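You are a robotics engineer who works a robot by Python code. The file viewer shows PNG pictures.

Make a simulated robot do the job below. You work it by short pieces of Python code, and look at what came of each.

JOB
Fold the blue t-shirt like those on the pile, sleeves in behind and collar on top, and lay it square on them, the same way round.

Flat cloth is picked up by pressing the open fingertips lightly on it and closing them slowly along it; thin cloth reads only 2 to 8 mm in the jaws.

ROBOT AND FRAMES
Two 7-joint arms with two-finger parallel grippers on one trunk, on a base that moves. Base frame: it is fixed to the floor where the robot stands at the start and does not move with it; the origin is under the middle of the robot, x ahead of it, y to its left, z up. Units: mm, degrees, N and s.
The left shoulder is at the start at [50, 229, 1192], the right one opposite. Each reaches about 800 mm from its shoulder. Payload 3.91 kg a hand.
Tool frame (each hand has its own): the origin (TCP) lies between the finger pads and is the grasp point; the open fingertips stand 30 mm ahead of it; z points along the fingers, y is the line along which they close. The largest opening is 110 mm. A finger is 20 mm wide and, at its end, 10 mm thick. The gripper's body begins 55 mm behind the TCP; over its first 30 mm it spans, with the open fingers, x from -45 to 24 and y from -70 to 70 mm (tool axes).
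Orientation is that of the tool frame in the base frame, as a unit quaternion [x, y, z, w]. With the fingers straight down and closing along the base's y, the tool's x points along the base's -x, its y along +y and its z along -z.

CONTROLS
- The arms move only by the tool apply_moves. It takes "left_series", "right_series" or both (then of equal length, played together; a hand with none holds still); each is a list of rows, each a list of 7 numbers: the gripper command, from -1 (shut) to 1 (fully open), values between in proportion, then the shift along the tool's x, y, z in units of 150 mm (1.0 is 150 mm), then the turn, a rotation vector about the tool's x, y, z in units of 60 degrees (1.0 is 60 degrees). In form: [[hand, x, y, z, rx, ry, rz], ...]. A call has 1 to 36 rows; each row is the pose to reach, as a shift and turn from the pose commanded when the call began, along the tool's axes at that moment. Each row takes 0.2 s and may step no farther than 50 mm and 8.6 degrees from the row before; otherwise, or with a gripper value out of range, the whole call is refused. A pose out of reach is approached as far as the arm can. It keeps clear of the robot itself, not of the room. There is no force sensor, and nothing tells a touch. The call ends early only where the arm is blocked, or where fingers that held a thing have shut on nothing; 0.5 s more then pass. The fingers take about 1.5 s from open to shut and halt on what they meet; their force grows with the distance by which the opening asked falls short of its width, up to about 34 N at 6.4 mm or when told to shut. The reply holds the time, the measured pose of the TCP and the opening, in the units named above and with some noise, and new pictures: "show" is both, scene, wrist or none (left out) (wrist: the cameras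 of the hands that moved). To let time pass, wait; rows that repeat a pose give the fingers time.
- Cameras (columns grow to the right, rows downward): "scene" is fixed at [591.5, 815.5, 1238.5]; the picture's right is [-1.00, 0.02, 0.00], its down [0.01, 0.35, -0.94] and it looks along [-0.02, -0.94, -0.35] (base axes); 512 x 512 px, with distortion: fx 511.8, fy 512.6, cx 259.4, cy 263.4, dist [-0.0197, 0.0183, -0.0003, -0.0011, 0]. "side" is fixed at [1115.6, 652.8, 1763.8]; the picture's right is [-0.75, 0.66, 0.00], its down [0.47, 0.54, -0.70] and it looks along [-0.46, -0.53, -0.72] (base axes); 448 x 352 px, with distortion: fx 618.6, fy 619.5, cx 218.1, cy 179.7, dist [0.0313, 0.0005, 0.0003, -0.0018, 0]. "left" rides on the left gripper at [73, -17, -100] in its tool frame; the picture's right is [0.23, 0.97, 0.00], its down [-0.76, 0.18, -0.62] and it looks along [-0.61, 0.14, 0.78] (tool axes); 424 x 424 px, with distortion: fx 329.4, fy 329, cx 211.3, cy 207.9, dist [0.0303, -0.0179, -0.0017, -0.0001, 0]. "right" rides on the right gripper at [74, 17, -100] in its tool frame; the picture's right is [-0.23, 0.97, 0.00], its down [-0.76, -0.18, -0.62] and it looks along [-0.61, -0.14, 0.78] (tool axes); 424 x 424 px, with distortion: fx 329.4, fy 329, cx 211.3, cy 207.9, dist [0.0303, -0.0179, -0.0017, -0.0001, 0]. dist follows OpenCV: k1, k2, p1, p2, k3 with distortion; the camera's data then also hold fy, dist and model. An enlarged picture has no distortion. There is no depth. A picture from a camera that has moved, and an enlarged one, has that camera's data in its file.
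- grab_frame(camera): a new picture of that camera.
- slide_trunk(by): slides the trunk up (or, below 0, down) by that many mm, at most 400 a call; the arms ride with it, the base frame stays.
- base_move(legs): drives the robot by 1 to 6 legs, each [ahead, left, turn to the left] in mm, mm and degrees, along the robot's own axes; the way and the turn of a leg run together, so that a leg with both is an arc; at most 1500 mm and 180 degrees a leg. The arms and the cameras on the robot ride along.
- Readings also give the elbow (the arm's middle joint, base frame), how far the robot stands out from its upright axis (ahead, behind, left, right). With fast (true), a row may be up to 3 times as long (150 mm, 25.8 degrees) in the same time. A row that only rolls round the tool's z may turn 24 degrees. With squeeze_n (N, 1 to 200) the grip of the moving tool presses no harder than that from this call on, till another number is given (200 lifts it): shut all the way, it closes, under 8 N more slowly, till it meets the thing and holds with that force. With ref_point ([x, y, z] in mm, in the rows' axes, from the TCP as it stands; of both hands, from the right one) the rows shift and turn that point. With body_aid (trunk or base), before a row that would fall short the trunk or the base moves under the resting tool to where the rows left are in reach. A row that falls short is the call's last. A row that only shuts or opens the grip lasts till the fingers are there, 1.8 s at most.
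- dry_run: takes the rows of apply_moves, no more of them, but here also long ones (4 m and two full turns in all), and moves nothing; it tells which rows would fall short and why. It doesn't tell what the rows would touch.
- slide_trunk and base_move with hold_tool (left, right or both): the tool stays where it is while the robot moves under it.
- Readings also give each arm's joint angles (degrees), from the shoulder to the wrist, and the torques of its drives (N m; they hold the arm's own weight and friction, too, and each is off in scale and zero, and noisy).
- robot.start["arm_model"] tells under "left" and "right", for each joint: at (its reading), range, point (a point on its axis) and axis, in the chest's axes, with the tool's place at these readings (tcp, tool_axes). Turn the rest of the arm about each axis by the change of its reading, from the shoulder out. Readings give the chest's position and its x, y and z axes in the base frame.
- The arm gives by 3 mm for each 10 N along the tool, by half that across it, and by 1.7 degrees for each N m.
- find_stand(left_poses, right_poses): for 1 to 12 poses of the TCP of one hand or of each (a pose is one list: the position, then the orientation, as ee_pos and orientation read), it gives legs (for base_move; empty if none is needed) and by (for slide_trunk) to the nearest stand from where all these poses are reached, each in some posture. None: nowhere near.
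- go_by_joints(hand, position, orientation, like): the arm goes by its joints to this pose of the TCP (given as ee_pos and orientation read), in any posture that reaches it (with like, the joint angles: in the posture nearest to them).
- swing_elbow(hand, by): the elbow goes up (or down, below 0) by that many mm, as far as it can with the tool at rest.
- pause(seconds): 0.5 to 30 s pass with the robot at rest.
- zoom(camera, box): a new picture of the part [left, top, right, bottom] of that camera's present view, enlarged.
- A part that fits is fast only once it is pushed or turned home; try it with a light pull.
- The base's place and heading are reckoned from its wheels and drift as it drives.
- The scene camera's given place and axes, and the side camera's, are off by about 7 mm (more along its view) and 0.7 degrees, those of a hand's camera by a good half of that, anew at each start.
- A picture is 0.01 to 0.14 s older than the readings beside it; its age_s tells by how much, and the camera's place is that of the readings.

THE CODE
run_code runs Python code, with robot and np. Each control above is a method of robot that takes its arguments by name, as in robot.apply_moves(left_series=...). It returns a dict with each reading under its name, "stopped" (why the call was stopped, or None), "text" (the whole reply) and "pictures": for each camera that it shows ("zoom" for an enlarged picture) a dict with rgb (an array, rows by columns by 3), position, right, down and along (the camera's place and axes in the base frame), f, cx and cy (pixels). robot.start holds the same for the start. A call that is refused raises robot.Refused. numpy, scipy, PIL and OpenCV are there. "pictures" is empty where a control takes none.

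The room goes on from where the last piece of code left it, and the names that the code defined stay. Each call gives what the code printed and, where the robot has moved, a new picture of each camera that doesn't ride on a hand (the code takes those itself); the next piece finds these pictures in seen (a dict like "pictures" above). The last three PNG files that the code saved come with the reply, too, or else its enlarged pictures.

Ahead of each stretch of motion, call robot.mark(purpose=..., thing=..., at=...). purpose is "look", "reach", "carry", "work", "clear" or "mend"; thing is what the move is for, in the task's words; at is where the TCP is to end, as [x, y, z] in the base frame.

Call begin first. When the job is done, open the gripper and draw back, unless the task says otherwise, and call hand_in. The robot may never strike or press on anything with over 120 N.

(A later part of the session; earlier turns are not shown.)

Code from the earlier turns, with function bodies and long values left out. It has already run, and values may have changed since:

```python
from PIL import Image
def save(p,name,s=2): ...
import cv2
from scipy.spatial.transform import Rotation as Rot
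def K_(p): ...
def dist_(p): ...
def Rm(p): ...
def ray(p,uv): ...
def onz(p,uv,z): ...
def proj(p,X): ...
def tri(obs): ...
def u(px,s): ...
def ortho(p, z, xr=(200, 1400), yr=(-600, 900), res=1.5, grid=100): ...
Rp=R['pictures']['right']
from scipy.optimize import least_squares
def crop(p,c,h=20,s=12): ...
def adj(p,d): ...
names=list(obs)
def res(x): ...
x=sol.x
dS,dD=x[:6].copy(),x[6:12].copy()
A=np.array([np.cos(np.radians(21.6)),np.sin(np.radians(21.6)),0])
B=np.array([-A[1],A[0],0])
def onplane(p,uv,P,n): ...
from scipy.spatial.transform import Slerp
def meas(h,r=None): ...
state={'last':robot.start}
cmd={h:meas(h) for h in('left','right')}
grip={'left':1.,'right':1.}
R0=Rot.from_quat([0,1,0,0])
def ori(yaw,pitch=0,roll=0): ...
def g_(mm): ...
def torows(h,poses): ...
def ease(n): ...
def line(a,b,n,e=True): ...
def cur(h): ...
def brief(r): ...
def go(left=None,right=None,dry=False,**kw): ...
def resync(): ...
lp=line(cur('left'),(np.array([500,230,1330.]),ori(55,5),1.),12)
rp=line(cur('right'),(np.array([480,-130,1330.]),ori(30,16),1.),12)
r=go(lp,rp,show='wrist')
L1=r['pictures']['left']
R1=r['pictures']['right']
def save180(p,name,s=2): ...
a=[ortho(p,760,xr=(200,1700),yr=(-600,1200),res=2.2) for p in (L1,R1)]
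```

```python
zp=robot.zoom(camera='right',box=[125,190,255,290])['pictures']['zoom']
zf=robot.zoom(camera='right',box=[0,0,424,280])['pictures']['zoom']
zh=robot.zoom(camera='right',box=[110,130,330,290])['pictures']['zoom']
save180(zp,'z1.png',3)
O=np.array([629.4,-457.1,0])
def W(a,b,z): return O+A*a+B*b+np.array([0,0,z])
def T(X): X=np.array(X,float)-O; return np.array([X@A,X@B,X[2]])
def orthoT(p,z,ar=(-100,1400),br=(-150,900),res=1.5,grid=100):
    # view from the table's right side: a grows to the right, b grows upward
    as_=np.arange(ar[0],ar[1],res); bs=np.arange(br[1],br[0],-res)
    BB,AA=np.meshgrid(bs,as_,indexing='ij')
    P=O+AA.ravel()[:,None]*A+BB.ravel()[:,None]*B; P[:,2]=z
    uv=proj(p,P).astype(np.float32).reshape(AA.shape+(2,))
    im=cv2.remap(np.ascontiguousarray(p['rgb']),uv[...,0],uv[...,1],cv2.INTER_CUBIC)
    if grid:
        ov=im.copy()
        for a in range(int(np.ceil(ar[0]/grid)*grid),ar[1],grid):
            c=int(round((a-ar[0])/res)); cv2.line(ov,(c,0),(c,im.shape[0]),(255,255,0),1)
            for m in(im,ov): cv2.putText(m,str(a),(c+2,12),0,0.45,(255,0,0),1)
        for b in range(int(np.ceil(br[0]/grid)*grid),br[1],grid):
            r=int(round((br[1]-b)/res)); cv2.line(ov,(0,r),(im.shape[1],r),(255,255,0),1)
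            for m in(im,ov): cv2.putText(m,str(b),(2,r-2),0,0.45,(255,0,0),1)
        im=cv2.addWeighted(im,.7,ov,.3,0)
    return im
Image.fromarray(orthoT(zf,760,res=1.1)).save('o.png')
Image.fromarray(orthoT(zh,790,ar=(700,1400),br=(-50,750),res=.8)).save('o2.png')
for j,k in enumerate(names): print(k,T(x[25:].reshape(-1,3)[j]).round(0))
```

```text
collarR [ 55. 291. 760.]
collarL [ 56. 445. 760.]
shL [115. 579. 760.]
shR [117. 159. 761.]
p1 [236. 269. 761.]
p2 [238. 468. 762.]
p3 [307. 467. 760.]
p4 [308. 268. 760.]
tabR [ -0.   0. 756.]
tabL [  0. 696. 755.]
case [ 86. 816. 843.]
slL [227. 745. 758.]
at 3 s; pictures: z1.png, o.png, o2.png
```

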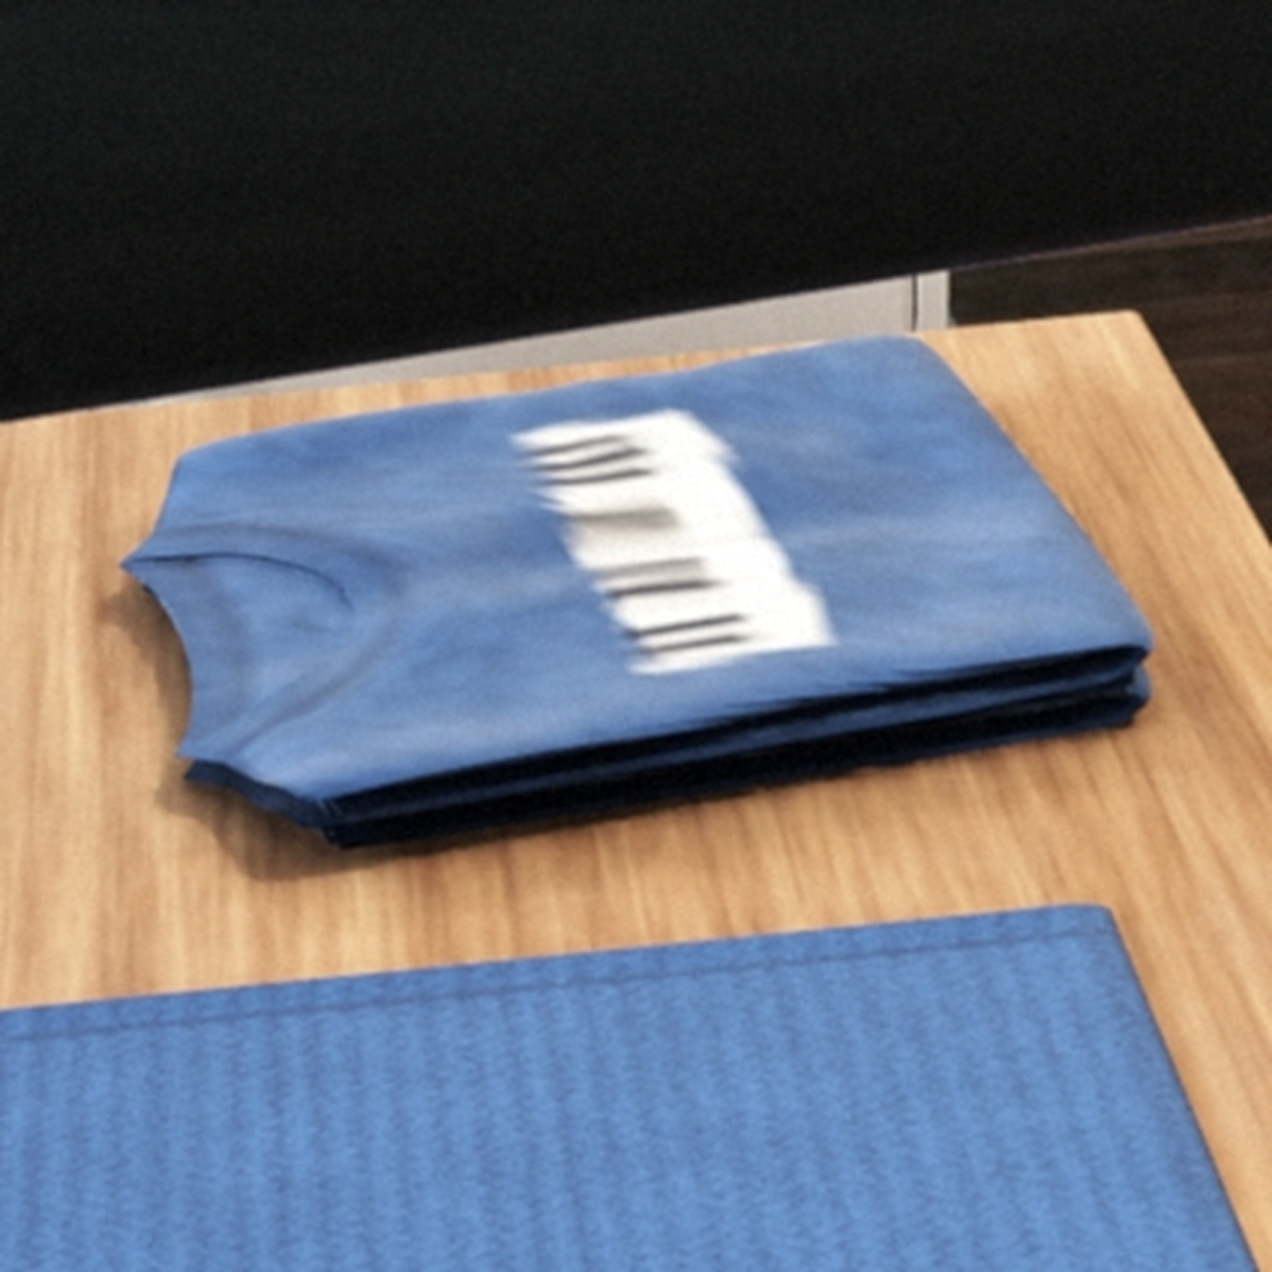

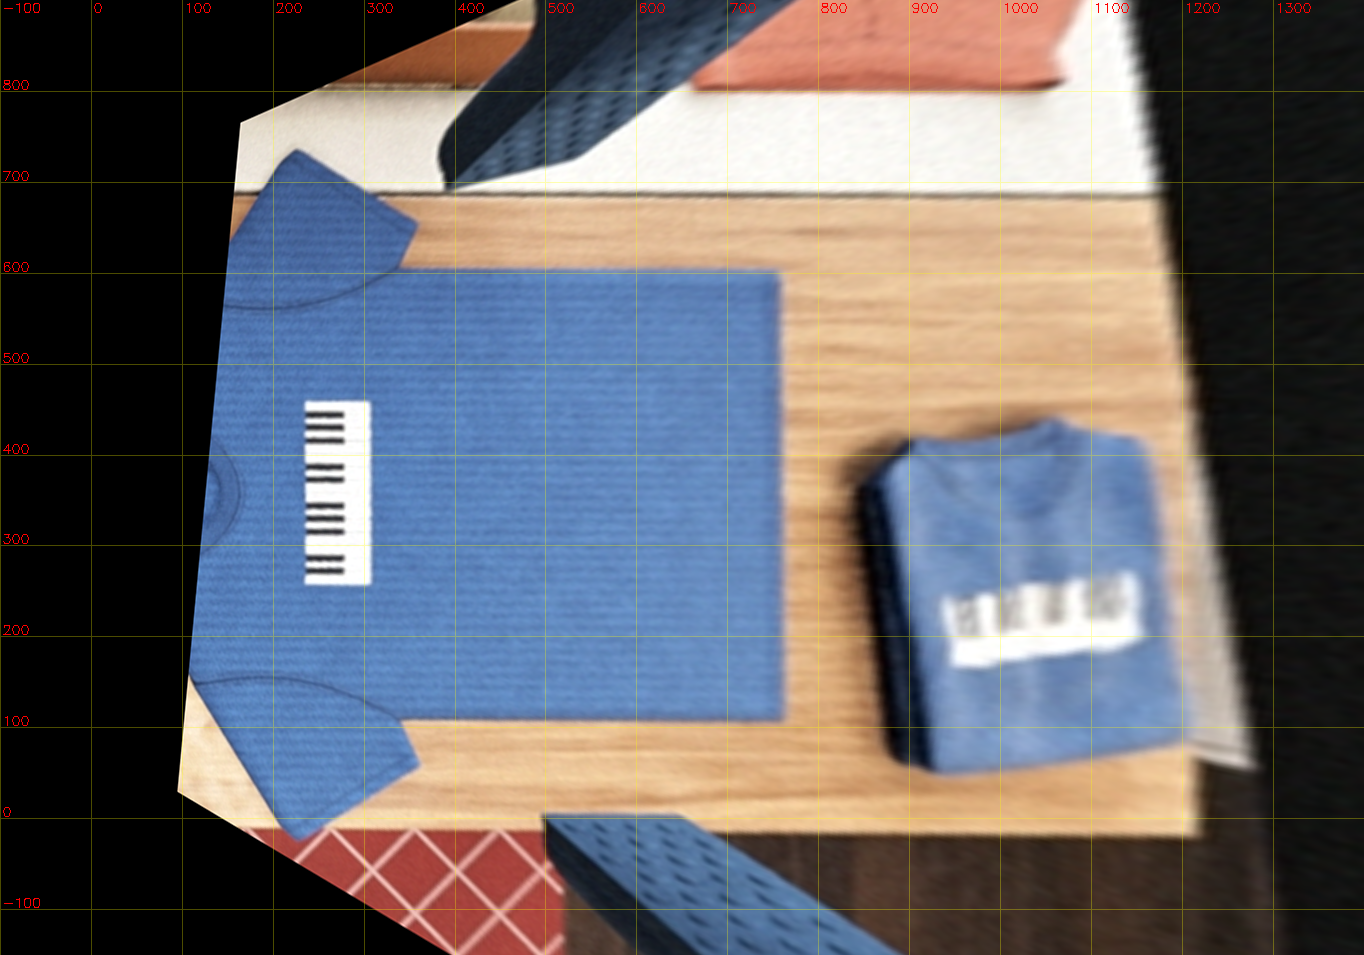

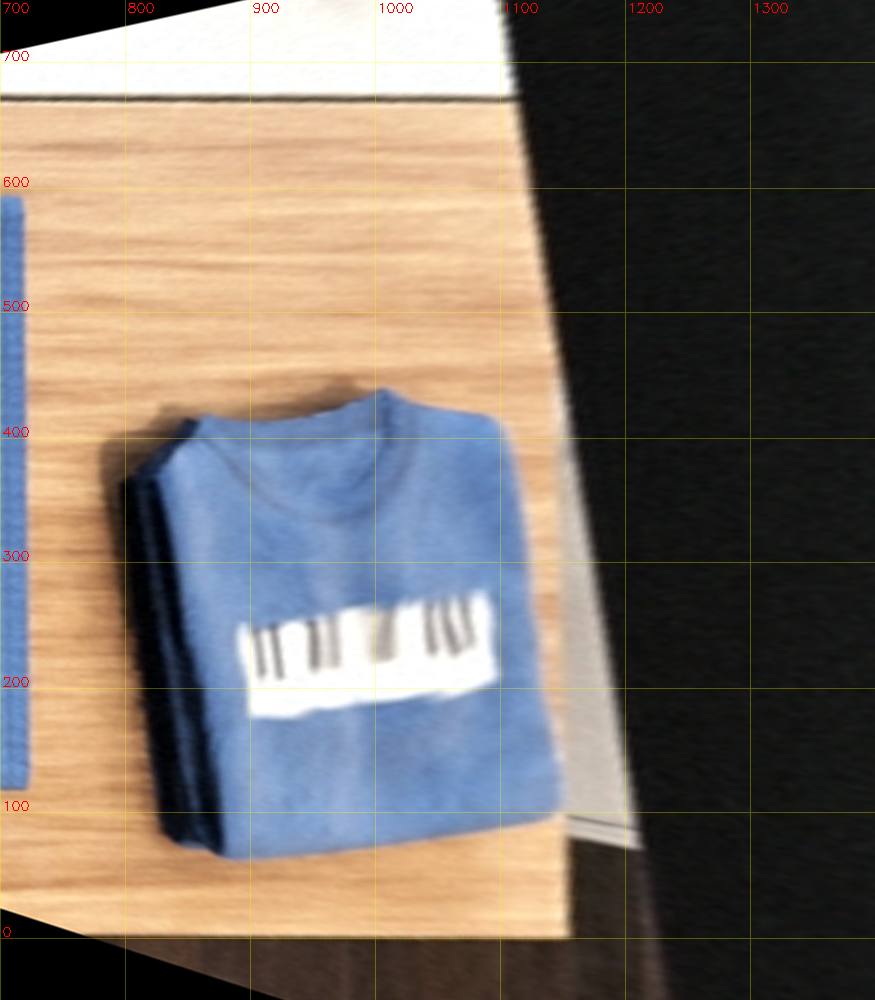

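```python
print(r['stands out'], r['trunk travel left (down, up)'])
zz=robot.zoom(camera='side',box=[250,0,448,270])['pictures']['zoom']; save(zz,'z1.png',3)
S1=adj(seen['scene'],dS);D1=adj(seen['side'],dD)
a=[orthoT(p,0,ar=(-1500,2200),br=(-2500,1000),res=6,grid=500) for p in (S1,D1,R1,Rp)]
Image.fromarray(np.vstack([np.hstack(a[:2]),np.hstack(a[2:])])).save('o.png')
for nm,px in [('deskleg',(397,333)),('shelf corner',(409,295)),('shoe rack',(201,261)),('bin',(10,289))]: print(nm,T(onz(S1,px,0)).round())
for nm,px in [('deskleg',(135,85)),('box',(182,80)),('box',(253,97))]: print(nm,T(onz(D1,px,0)).round())
for y in(-80,-110,-140): print('knee',onplane(D1,(297,193),[0,y,0],np.array([0,1.,0])).round())
for y in(80,110,140): print('knee',onplane(D1,(375,245),[0,y,0],np.array([0,1.,0])).round())
print('waist',onplane(D1,(412,55),[0,0,0],np.array([0,1.,0])).round(),'waist front',onplane(D1,(385,72),[0,0,0],np.array([0,1.,0])).round())
```

```text
[560.0, 300.0, 420.0, 430.0] [-412.0, 91.0]
deskleg [-1094.  -608.     0.]
shelf corner [-1445.  -962.     0.]
shoe rack [ -470. -1928.     0.]
bin [  708. -1877.     0.]
deskleg [-1067.  -594.    -0.]
box [-1205.  -418.     0.]
box [-1243.   -62.     0.]
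knee [201. -80. 554.]
knee [ 164. -110.  504.]
knee [ 126. -140.  454.]
knee [  5.  80. 323.]
knee [ 63. 110. 399.]
knee [122. 140. 475.]
waist [-64.   0. 916.] waist front [ 38.   0. 915.]
at 3 s; pictures: z1.png, o.png
```

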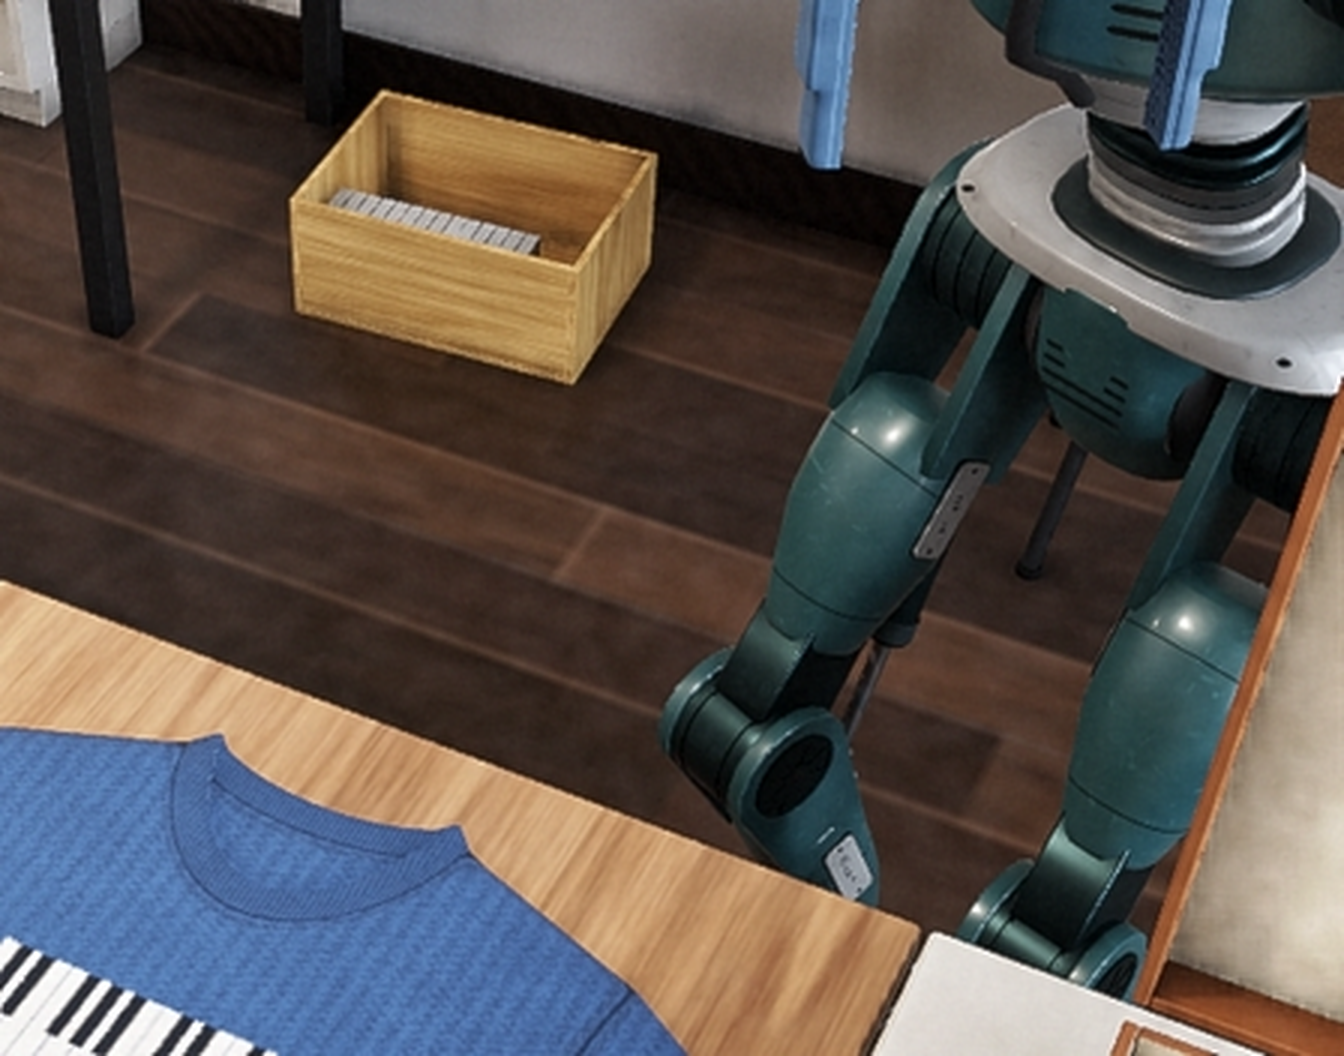

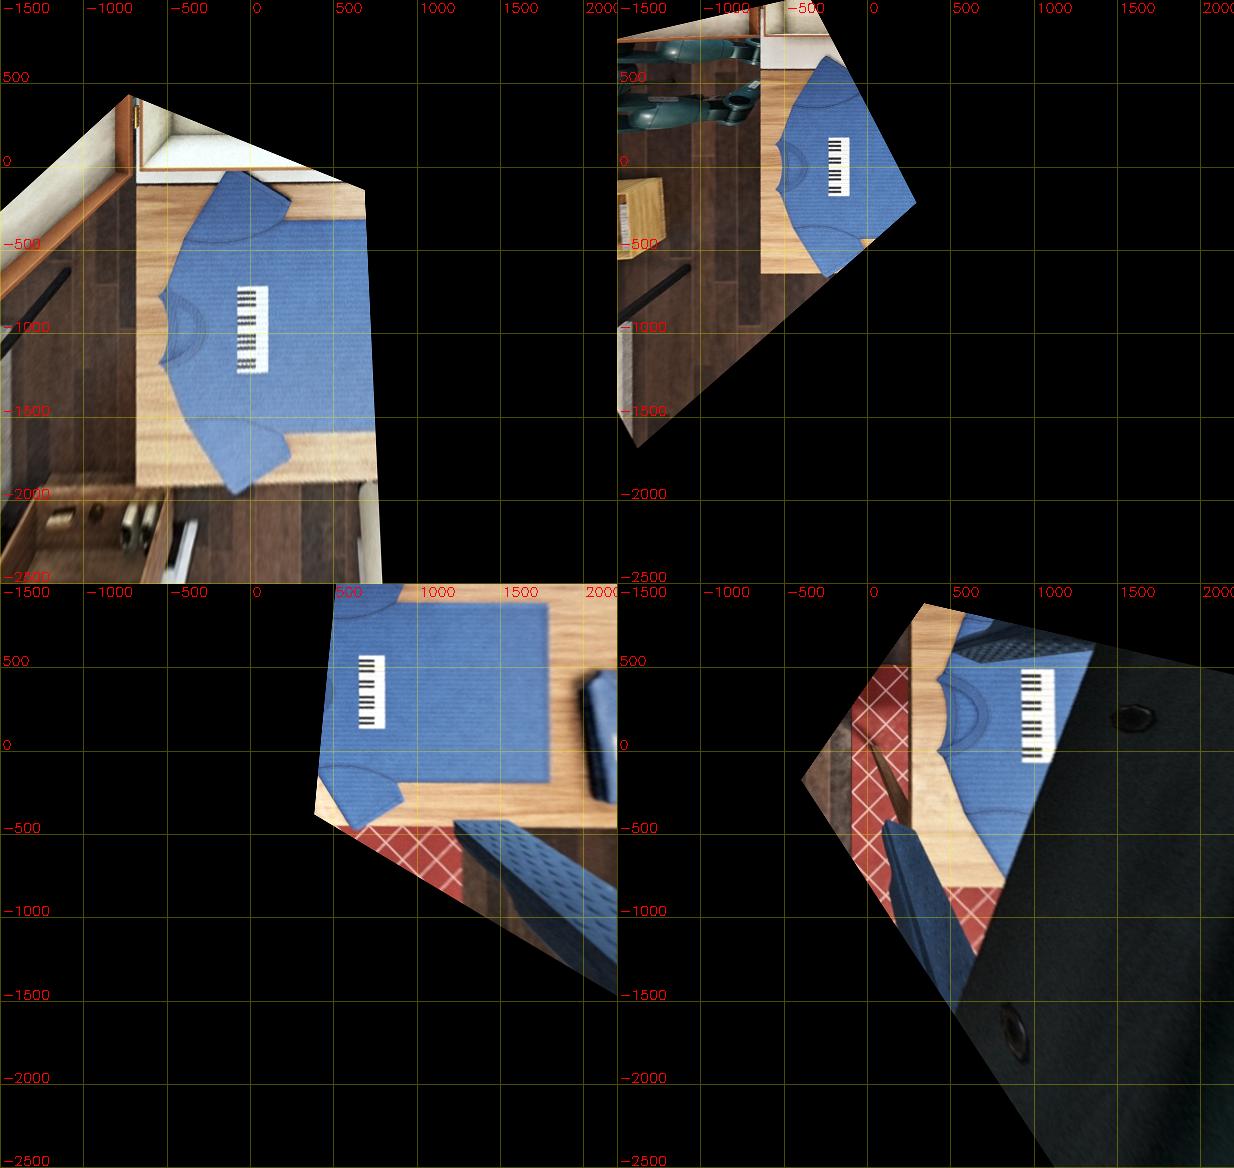

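```python
ZT=757.
def pose_T(a,b,h,yaw,lean=0,frame=None):
    # fingertip centre at table coords (a,b), h over the table; yaw from the +b direction; lean>0: the hand leans toward +b
    Of,ang=frame if frame is not None else (O,21.6)
    Rz=Rot.from_euler('z',ang,degrees=True)
    r=Rz*Rot.from_euler('x',-lean,degrees=True)*ori(90+yaw)
    tip=np.array([Of[0],Of[1],0])+Rz.apply([a,b,0])+np.array([0,0,(Of[2] if Of[2] else ZT)+h])
    return tip-30*r.apply([0,0,1]),r
def vframe(a,b,dz=0,hd=90):
    ang=-hd; o=-Rot.from_euler('z',ang,degrees=True).apply([a,b,0]); o[2]=ZT-dz; return (o,ang)
def seq(keys,ns):
    out=[]
    for k0,k1,n in zip(keys[:-1],keys[1:],ns):
        for t in np.arange(1,n+1)/n: out.append(np.array(k0,float)*(1-t)+np.array(k1,float)*t)
    return out
for sb,dz in[(-330,0),(-280,-60),(-250,-90),(-220,-90)]:
    fr=vframe(428,sb,dz)
    ks=[(223,0,0),(300,235,0),(60,14,-30),(60,90,-20),(314,60,0),(314,0,0),(65,235,0),(295,14,25)]
    mid=seq(ks,[3,3,1,3,1,3,4])
    pl=[(*pose_T(118,223,150,90,0,fr),1)]+[(*pose_T(118,b,h,90,l,fr),1) for b,h,l in [ks[0]]+mid]
    pr=[(*pose_T(738,b,h,90,l,fr),1) for b,h,l in [ks[0]]+mid]
    pre_r=[(*pose_T(a,223,h,y,0,fr),1) for a,h,y in[(600,450,-30),(650,350,-110),(700,250,-190),(738,150,-270)]]
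    pre_l=line(cur('left'),pl[0],4)
    print('stand',sb,dz); go(pre_l+pl[1:],pre_r+pr,dry=True)
```

```text
stand -330 0
left hand would fall short: row 15, 16, 23 (row 15: the arm is stretched; short by 7.0 mm and 1.0 degrees; no clear posture reaches the last pose from here; it does with the base 200.0 mm ahead and 0.0 to the left; with body_aid the robot looks for a place from which the rows are in reach)
right hand would fall short: row 3, 4, 5, 6, 7, 8, 9, 10, 11, 12, 13, 14, 15, 16, 17, 18, 19, 20, 21, 22, 23 (row 3: joint 7 at its end (1 is at the shoulder); short by 55.0 mm and 139.0 degrees; no clear posture reaches the last pose from here; it does with the base 200.0 mm ahead and 0.0 to the left; with body_aid the robot looks for a place from which the rows are in reach)
stand -280 -60
left hand would fall short: row 23 (row 23: the arm is stretched; short by 29.0 mm and 2.0 degrees; no clear posture reaches the last pose from here; it does with the base 100.0 mm ahead and 0.0 to the left; it does with the tool turned by [0.0, -30.0, 0.0] degrees about the base axes; with body_aid the robot looks for a place from which the rows are in reach)
right hand would fall short: row 3, 4, 5, 6, 7, 8, 9, 10, 11, 12, 13, 14, 15, 16, 17, 18, 19, 20, 21, 22, 23 (row 3: joint 7 at its end (1 is at the shoulder); short by 53.0 mm and 132.0 degrees; no clear posture reaches the last pose from here; it does with the base 100.0 mm ahead and 0.0 to the left; it does with the tool turned by [0.0, -30.0, 0.0] degrees about the base axes; with body_aid the robot looks for a place from which the rows are in reach)
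stand -250 -90
left hand would fall short: row 11, 12 (row 11: joint 4 at its end (1 is at the shoulder); short by 19.0 mm and 2.0 degrees; another posture of the arm reaches the last pose; with body_aid the robot looks for a place from which the rows are in reach)
right hand would fall short: row 3, 4, 5, 6, 7, 8, 9, 10, 11, 12, 13, 14, 15, 16, 17, 18, 19, 20, 21, 22, 23 (row 3: joint 6, 7 at its end (1 is at the shoulder); short by 51.0 mm and 129.0 degrees; another posture of the arm reaches the last pose; with body_aid the robot looks for a place from which the rows are in reach)
stand -220 -90
left hand would fall short: row 11, 12 (row 11: joint 4 at its end (1 is at the shoulder); short by 75.0 mm and 6.0 degrees; another posture of the arm reaches the last pose; with body_aid the robot looks for a place from which the rows are in reach)
right hand would fall short: row 3, 4, 5, 6, 7, 8, 9, 10, 11, 12, 13, 14, 15, 16, 17, 18, 19, 20, 21, 22, 23 (row 3: joint 6, 7 at its end (1 is at the shoulder); short by 50.0 mm and 125.0 degrees; another posture of the arm reaches the last pose; with body_aid the robot looks for a place from which the rows are in reach)
at 3 s; pictures: scene, side
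```

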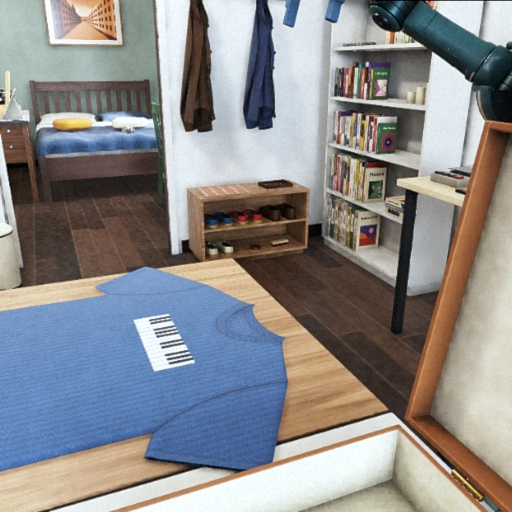

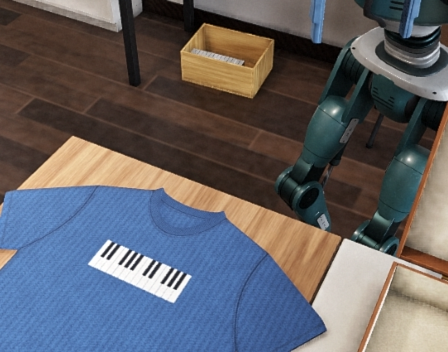

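```python
def torows(h,poses):
    p0,r0=cmd[h]; out=[]; prev=np.zeros(3)
    for p,r,g in poses:
        v=(r0.inv()*r).as_rotvec(); n=np.linalg.norm(v)
        if n>1e-6:
            c=[v,v-2*np.pi*v/n]; v=min(c,key=lambda w:np.linalg.norm(w-prev))
        prev=v
        out.append([float(g)]+list(map(float,r0.inv().apply(np.array(p)-p0)/150))+list(map(float,np.degrees(v)/60)))
    return out
AM=robot.start['arm_model']
def fk(h,q):
    m=AM[h]; Rr=np.eye(3); t=np.zeros(3); pts=[]
    for i in range(7):
        p=np.array(m['point'][i]); ax=np.array(m['axis'][i]); ax=ax/np.linalg.norm(ax)
        pts.append(Rr@p+t)
        Ri=Rot.from_rotvec(ax*np.radians(q[i]-m['at'][i])).as_matrix()
        t=t+Rr@(p-Ri@p); Rr=Rr@Ri
    return Rr@np.array(m['tcp'])+t,Rot.from_matrix(Rr@np.array(m['tool_axes']).T),pts
def ik(h,p,r,q0,w=0.02):
    lo,hi=np.array(AM[h]['range']).T
    def f(q):
        pp,rr,_=fk(h,q); return np.r_[pp-p,np.degrees((r.inv()*rr).as_rotvec())*3,w*(q-q0)]
    s=least_squares(f,np.clip(q0,lo+3,hi-3),bounds=(lo+2,hi-2)); return s.x,np.linalg.norm(s.fun[:6])
for h in cmd:
    p,rr,pts=fk(h,state['last'][h+'_joint angles']); print(p+[0,0,1192.3],state['last'][h+'_ee_pos'],pts[3]+[0,0,1192.3])
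for sb,dz in[(-280,-60),(-270,-110)]:
    fr=vframe(428,sb,dz)
    pl=[(*pose_T(118,223,150,90,0,fr),1)]+[(*pose_T(118,b,h,90,l,fr),1) for b,h,l in [ks[0]]+mid]
    pr=[(*pose_T(738,b,h,90,l,fr),1) for b,h,l in [ks[0]]+mid]
    pre_r=[(*pose_T(a,223,h,y,0,fr),1) for a,h,y in[(600,450,-30),(650,350,-110),(700,250,-190),(738,150,-270)]]
    pre_l=line(cur('left'),pl[0],4)
    print('stand',sb,dz); go(pre_l+pl[1:],pre_r+pr,dry=True)
    q=np.array([70,30,-70,70,-60,70,120.])
    for p,rr,g in pr[::3]:
        q,e=ik('right',p-[0,0,1192.3],rr,q); print(q.round(),round(e,1))
```

```text
[ 499.66432297  229.45793452 1330.44459951] [499.8, 229.7, 1329.9] [ 244.87373614  346.28946971 1403.901533  ]
[ 480.04052388 -130.13023954 1329.52201857] [480.0, -129.9, 1329.6] [ 283.2398585  -359.11599317 1350.87146334]
stand -280 -60
left hand would fall short: row 23 (row 23: the arm is stretched; short by 29.0 mm and 3.0 degrees; no clear posture reaches the last pose from here; it does with the base 100.0 mm ahead and 0.0 to the left; it does with the tool turned by [0.0, -30.0, 0.0] degrees about the base axes; with body_aid the robot looks for a place from which the rows are in reach)
right hand would fall short: row 23 (row 23: the arm is stretched; short by 30.0 mm and 8.0 degrees; no clear posture reaches the last pose from here; it does with the base 100.0 mm ahead and 0.0 to the left; it does with the tool turned by [0.0, -30.0, 0.0] degrees about the base axes; with body_aid the robot looks for a place from which the rows are in reach)
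[  71.   50.  -90.   82. -101.   74.  124.] 0.0
[ 95.  39. -83.  63. -91. 101. 114.] 0.0
[  61.   84. -106.  137. -160.   54.  169.] 0.0
[  77.   56.  -87.   93. -102.   77.  128.] 0.0
[ 78.  52. -87.  86. -97.  84. 124.] 0.0
[ 87.  65. -82. 109. -85. 100. 134.] 0.0
[ 75.  11. -89.   8. -92.  95.  87.] 21.9
stand -270 -110
left hand would fall short: row 11, 12, 23 (row 11: joint 4 at its end (1 is at the shoulder); short by 9.0 mm and 1.0 degrees; no clear posture reaches the last pose from here; it does with the base 100.0 mm ahead and 0.0 to the left; it does with the tool turned by [0.0, -30.0, 0.0] degrees about the base axes; with body_aid the robot looks for a place from which the rows are in reach)
right hand would fall short: row 11, 12, 23 (row 11: joint 4 at its end (1 is at the shoulder); short by 8.0 mm and 1.0 degrees; no clear posture reaches the last pose from here; it does with the base 100.0 mm ahead and 0.0 to the left; it does with the tool turned by [0.0, -30.0, 0.0] degrees about the base axes; with body_aid the robot looks for a place from which the rows are in reach)
[ 74.  54. -87.  89. -99.  81. 126.] 0.0
[ 99.  39. -80.  63. -91. 107. 114.] 0.0
[  76.   91. -110.  142. -146.   55.  159.] 11.0
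[ 88.  58. -94.  97. -96.  79. 130.] 0.0
[ 89.  54. -94.  90. -90.  86. 126.] 0.0
[100.  66. -89. 110. -78. 103. 136.] 0.0
[ 80.  11. -96.   8. -85. 102.  86.] 8.2
at 3 s; pictures: scene, side
```

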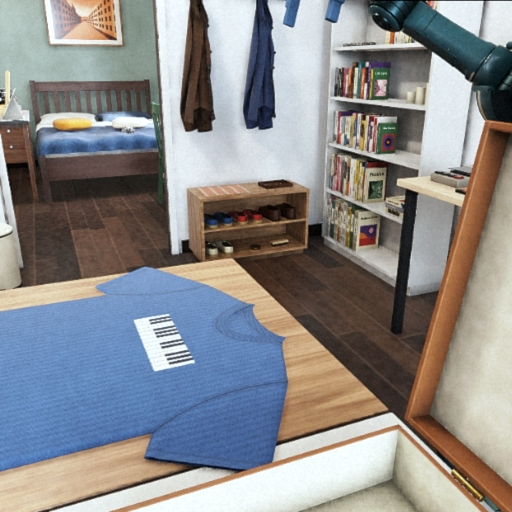

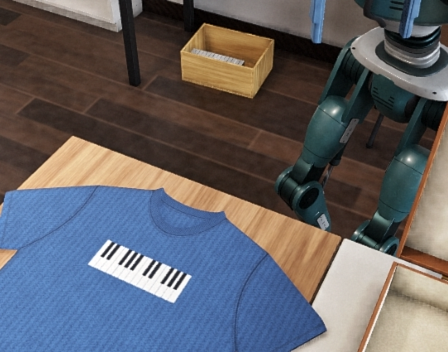

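```python
def leg_to(p0,h0,p1,h1):
    d=Rot.from_euler('z',-h0,degrees=True).apply([p1[0]-p0[0],p1[1]-p0[1],0]); th=np.radians(h1-h0)
    k=1 if abs(th)<1e-6 else (th/2)/np.sin(th/2)
    v=Rot.from_euler('z',-th/2).apply(d)*k
    return [float(v[0]),float(v[1]),float(h1-h0)]
def basepose(): b=state['last']['robot x, y, heading']; return np.array([b[0],b[1],0]),b[2]
p0,h0=basepose(); lg=leg_to(p0,h0,W(-420,0,0),21.6); print(lg)
tp=W(118,223,900)
robot.mark(purpose='reach',thing='blue t-shirt',at=[float(v) for v in tp])
r=robot.base_move(legs=[lg]); state['last']=r; resync(); brief(r); print(T(basepose()[0]))
```

```text
[118.29556779353551, -648.4451622919416, 21.400000000000002]
t 9.0 stopped None base [227.8, -600.0, 20.2] chest [225.7, -599.5, 1192.4]
  left [617.2, -212.7, 1330.0] cmd [ 617.2 -212.7 1330. ] gap 110.0 elbow [338.0, -189.9, 1403.9] q [139.1, 25.6, -116.0, 60.0, -56.7, 109.8, -95.4] tau [12.29, -0.72, 5.14, -2.71, -0.11, -0.05, 0.06]
  right [720.9, -558.1, 1329.9] cmd [ 720.9 -558.1 1329.9] gap 110.0 elbow [615.1, -841.1, 1350.9] q [123.5, 28.4, -79.8, 75.7, -71.8, 106.6, -155.9] tau [13.03, 0.19, 5.54, -1.91, -0.14, -0.29, 0.13]
[-426.00323531   14.97376052    0.        ]
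at 9 s; pictures: scene, side
```

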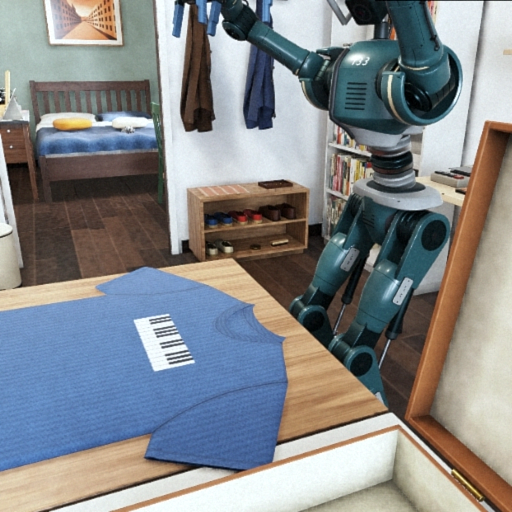

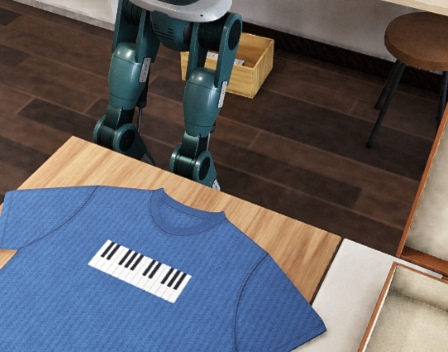

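```python
def pic(c): return robot.grab_frame(camera=c)['pictures'][c]
L2=pic('left');R2=pic('right')
save180(L2,'l.png');save180(R2,'r.png')
Image.fromarray(np.hstack([orthoT(p,760,ar=(-100,1400),br=(-700,900),res=2) for p in (L2,R2)])).save('o.png')
```

```text
at 9 s; pictures: l.png, r.png, o.png
```

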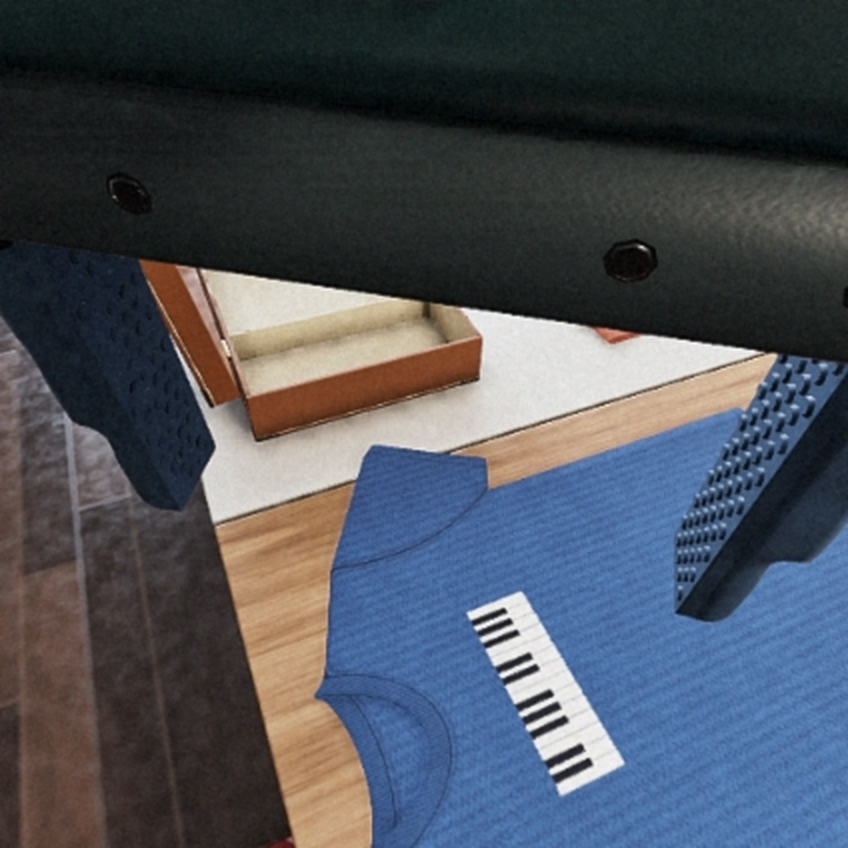

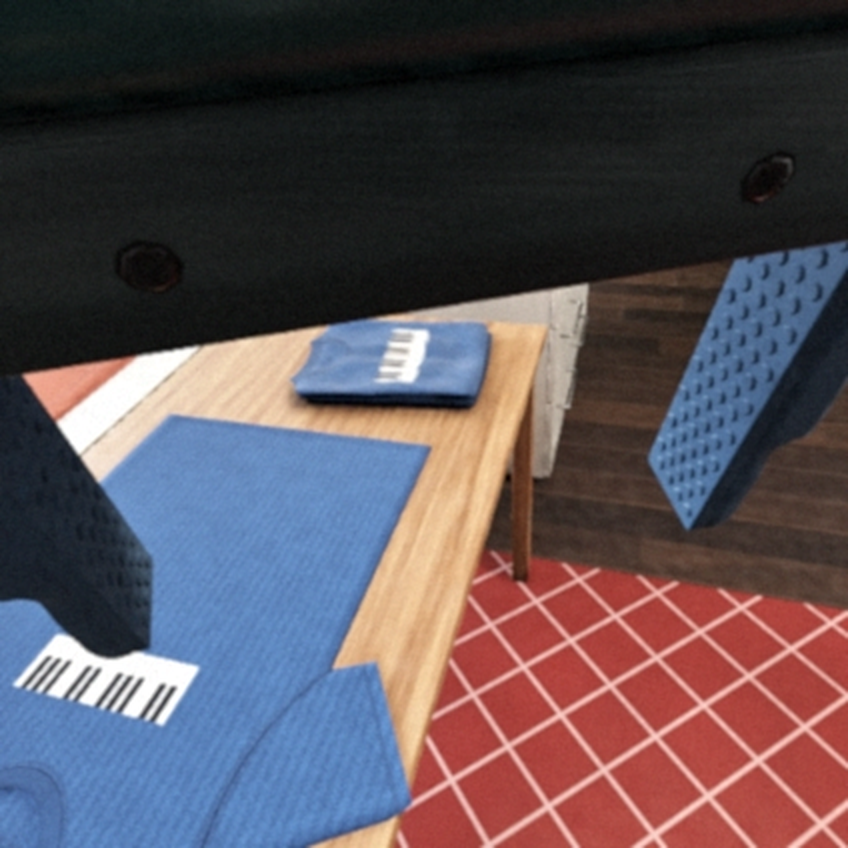

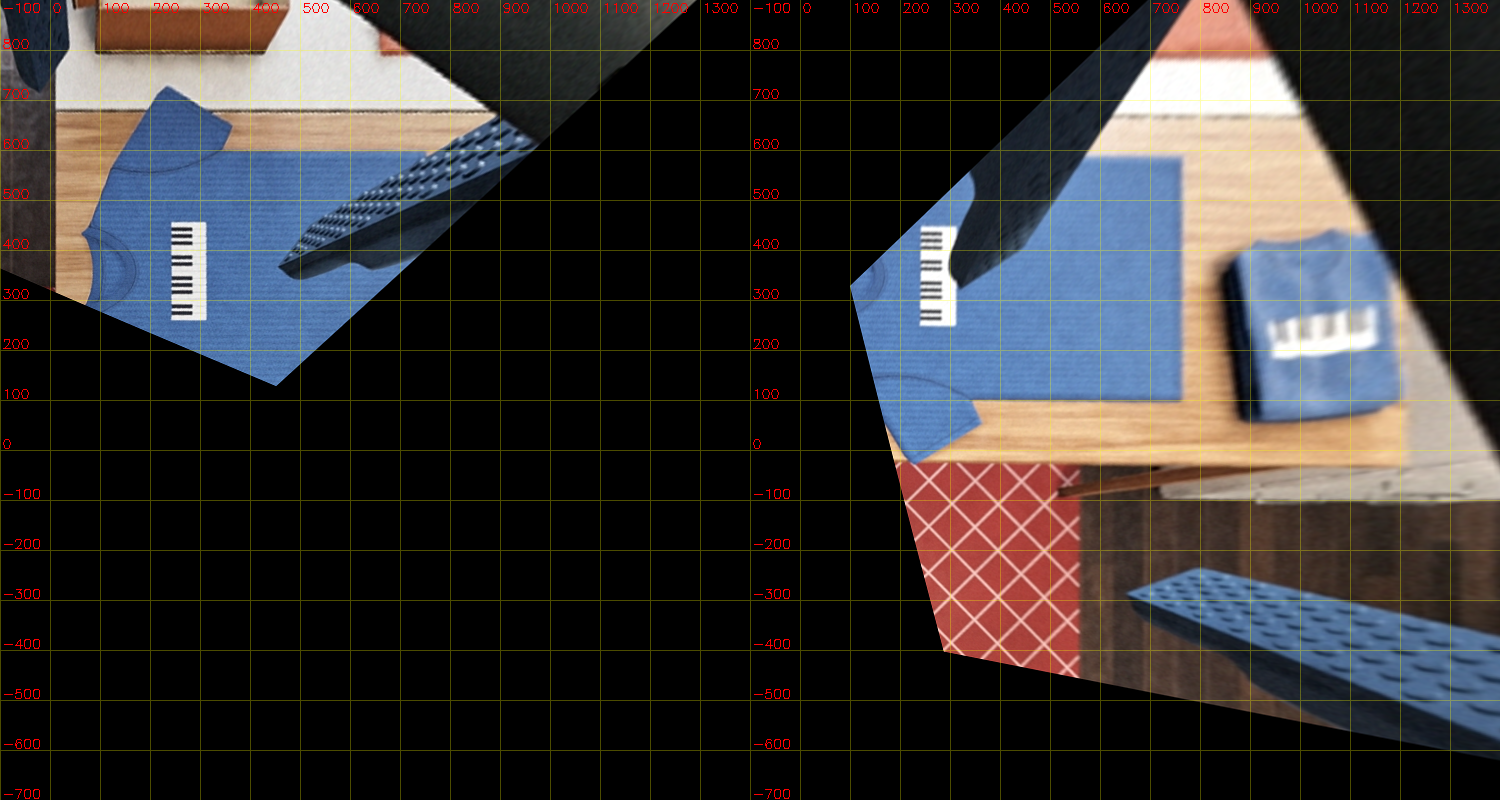

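```python
p0,h0=basepose()
l1=leg_to(p0,h0,W(40,-440,0),111.6); l2=leg_to(W(40,-440,0),111.6,W(436,-312,0),111.6); print(l1,l2)
r=robot.base_move(legs=[l1,l2]); state['last']=r; resync(); brief(r); print(T(basepose()[0]))
L3=pic('left');R3=pic('right')
save180(L3,'l.png');save180(R3,'r.png')
Image.fromarray(np.hstack([orthoT(p,760,ar=(-200,1400),br=(-200,1000),res=2) for p in (L3,R3)])).save('o.png')
```

```text
[17.557860740276297, -725.6125426322218, 91.39999999999999] [128.00000000000026, -395.9999999999999, 0.0]
t 19.4 stopped None base [1129.5, -571.6, 111.8] chest [1126.1, -570.8, 1192.2]
  left [728.0, -191.4, 1329.9] cmd [ 728.  -191.4 1329.9] gap 110.0 elbow [714.0, -470.9, 1404.0] q [139.1, 25.6, -116.0, 60.0, -56.7, 109.8, -95.4] tau [11.87, -0.79, 5.14, -2.48, -0.13, -0.03, 0.11]
  right [1069.7, -77.1, 1329.8] cmd [1069.7  -77.1 1329.8] gap 110.0 elbow [1355.1, -175.0, 1351.0] q [123.5, 28.4, -79.8, 75.7, -71.8, 106.6, -155.9] tau [13.15, 0.06, 5.61, -1.82, -0.18, -0.3, 0.17]
[ 422.83095931 -290.55849643    0.        ]
at 19 s; pictures: scene, side, l.png, r.png, o.png
```

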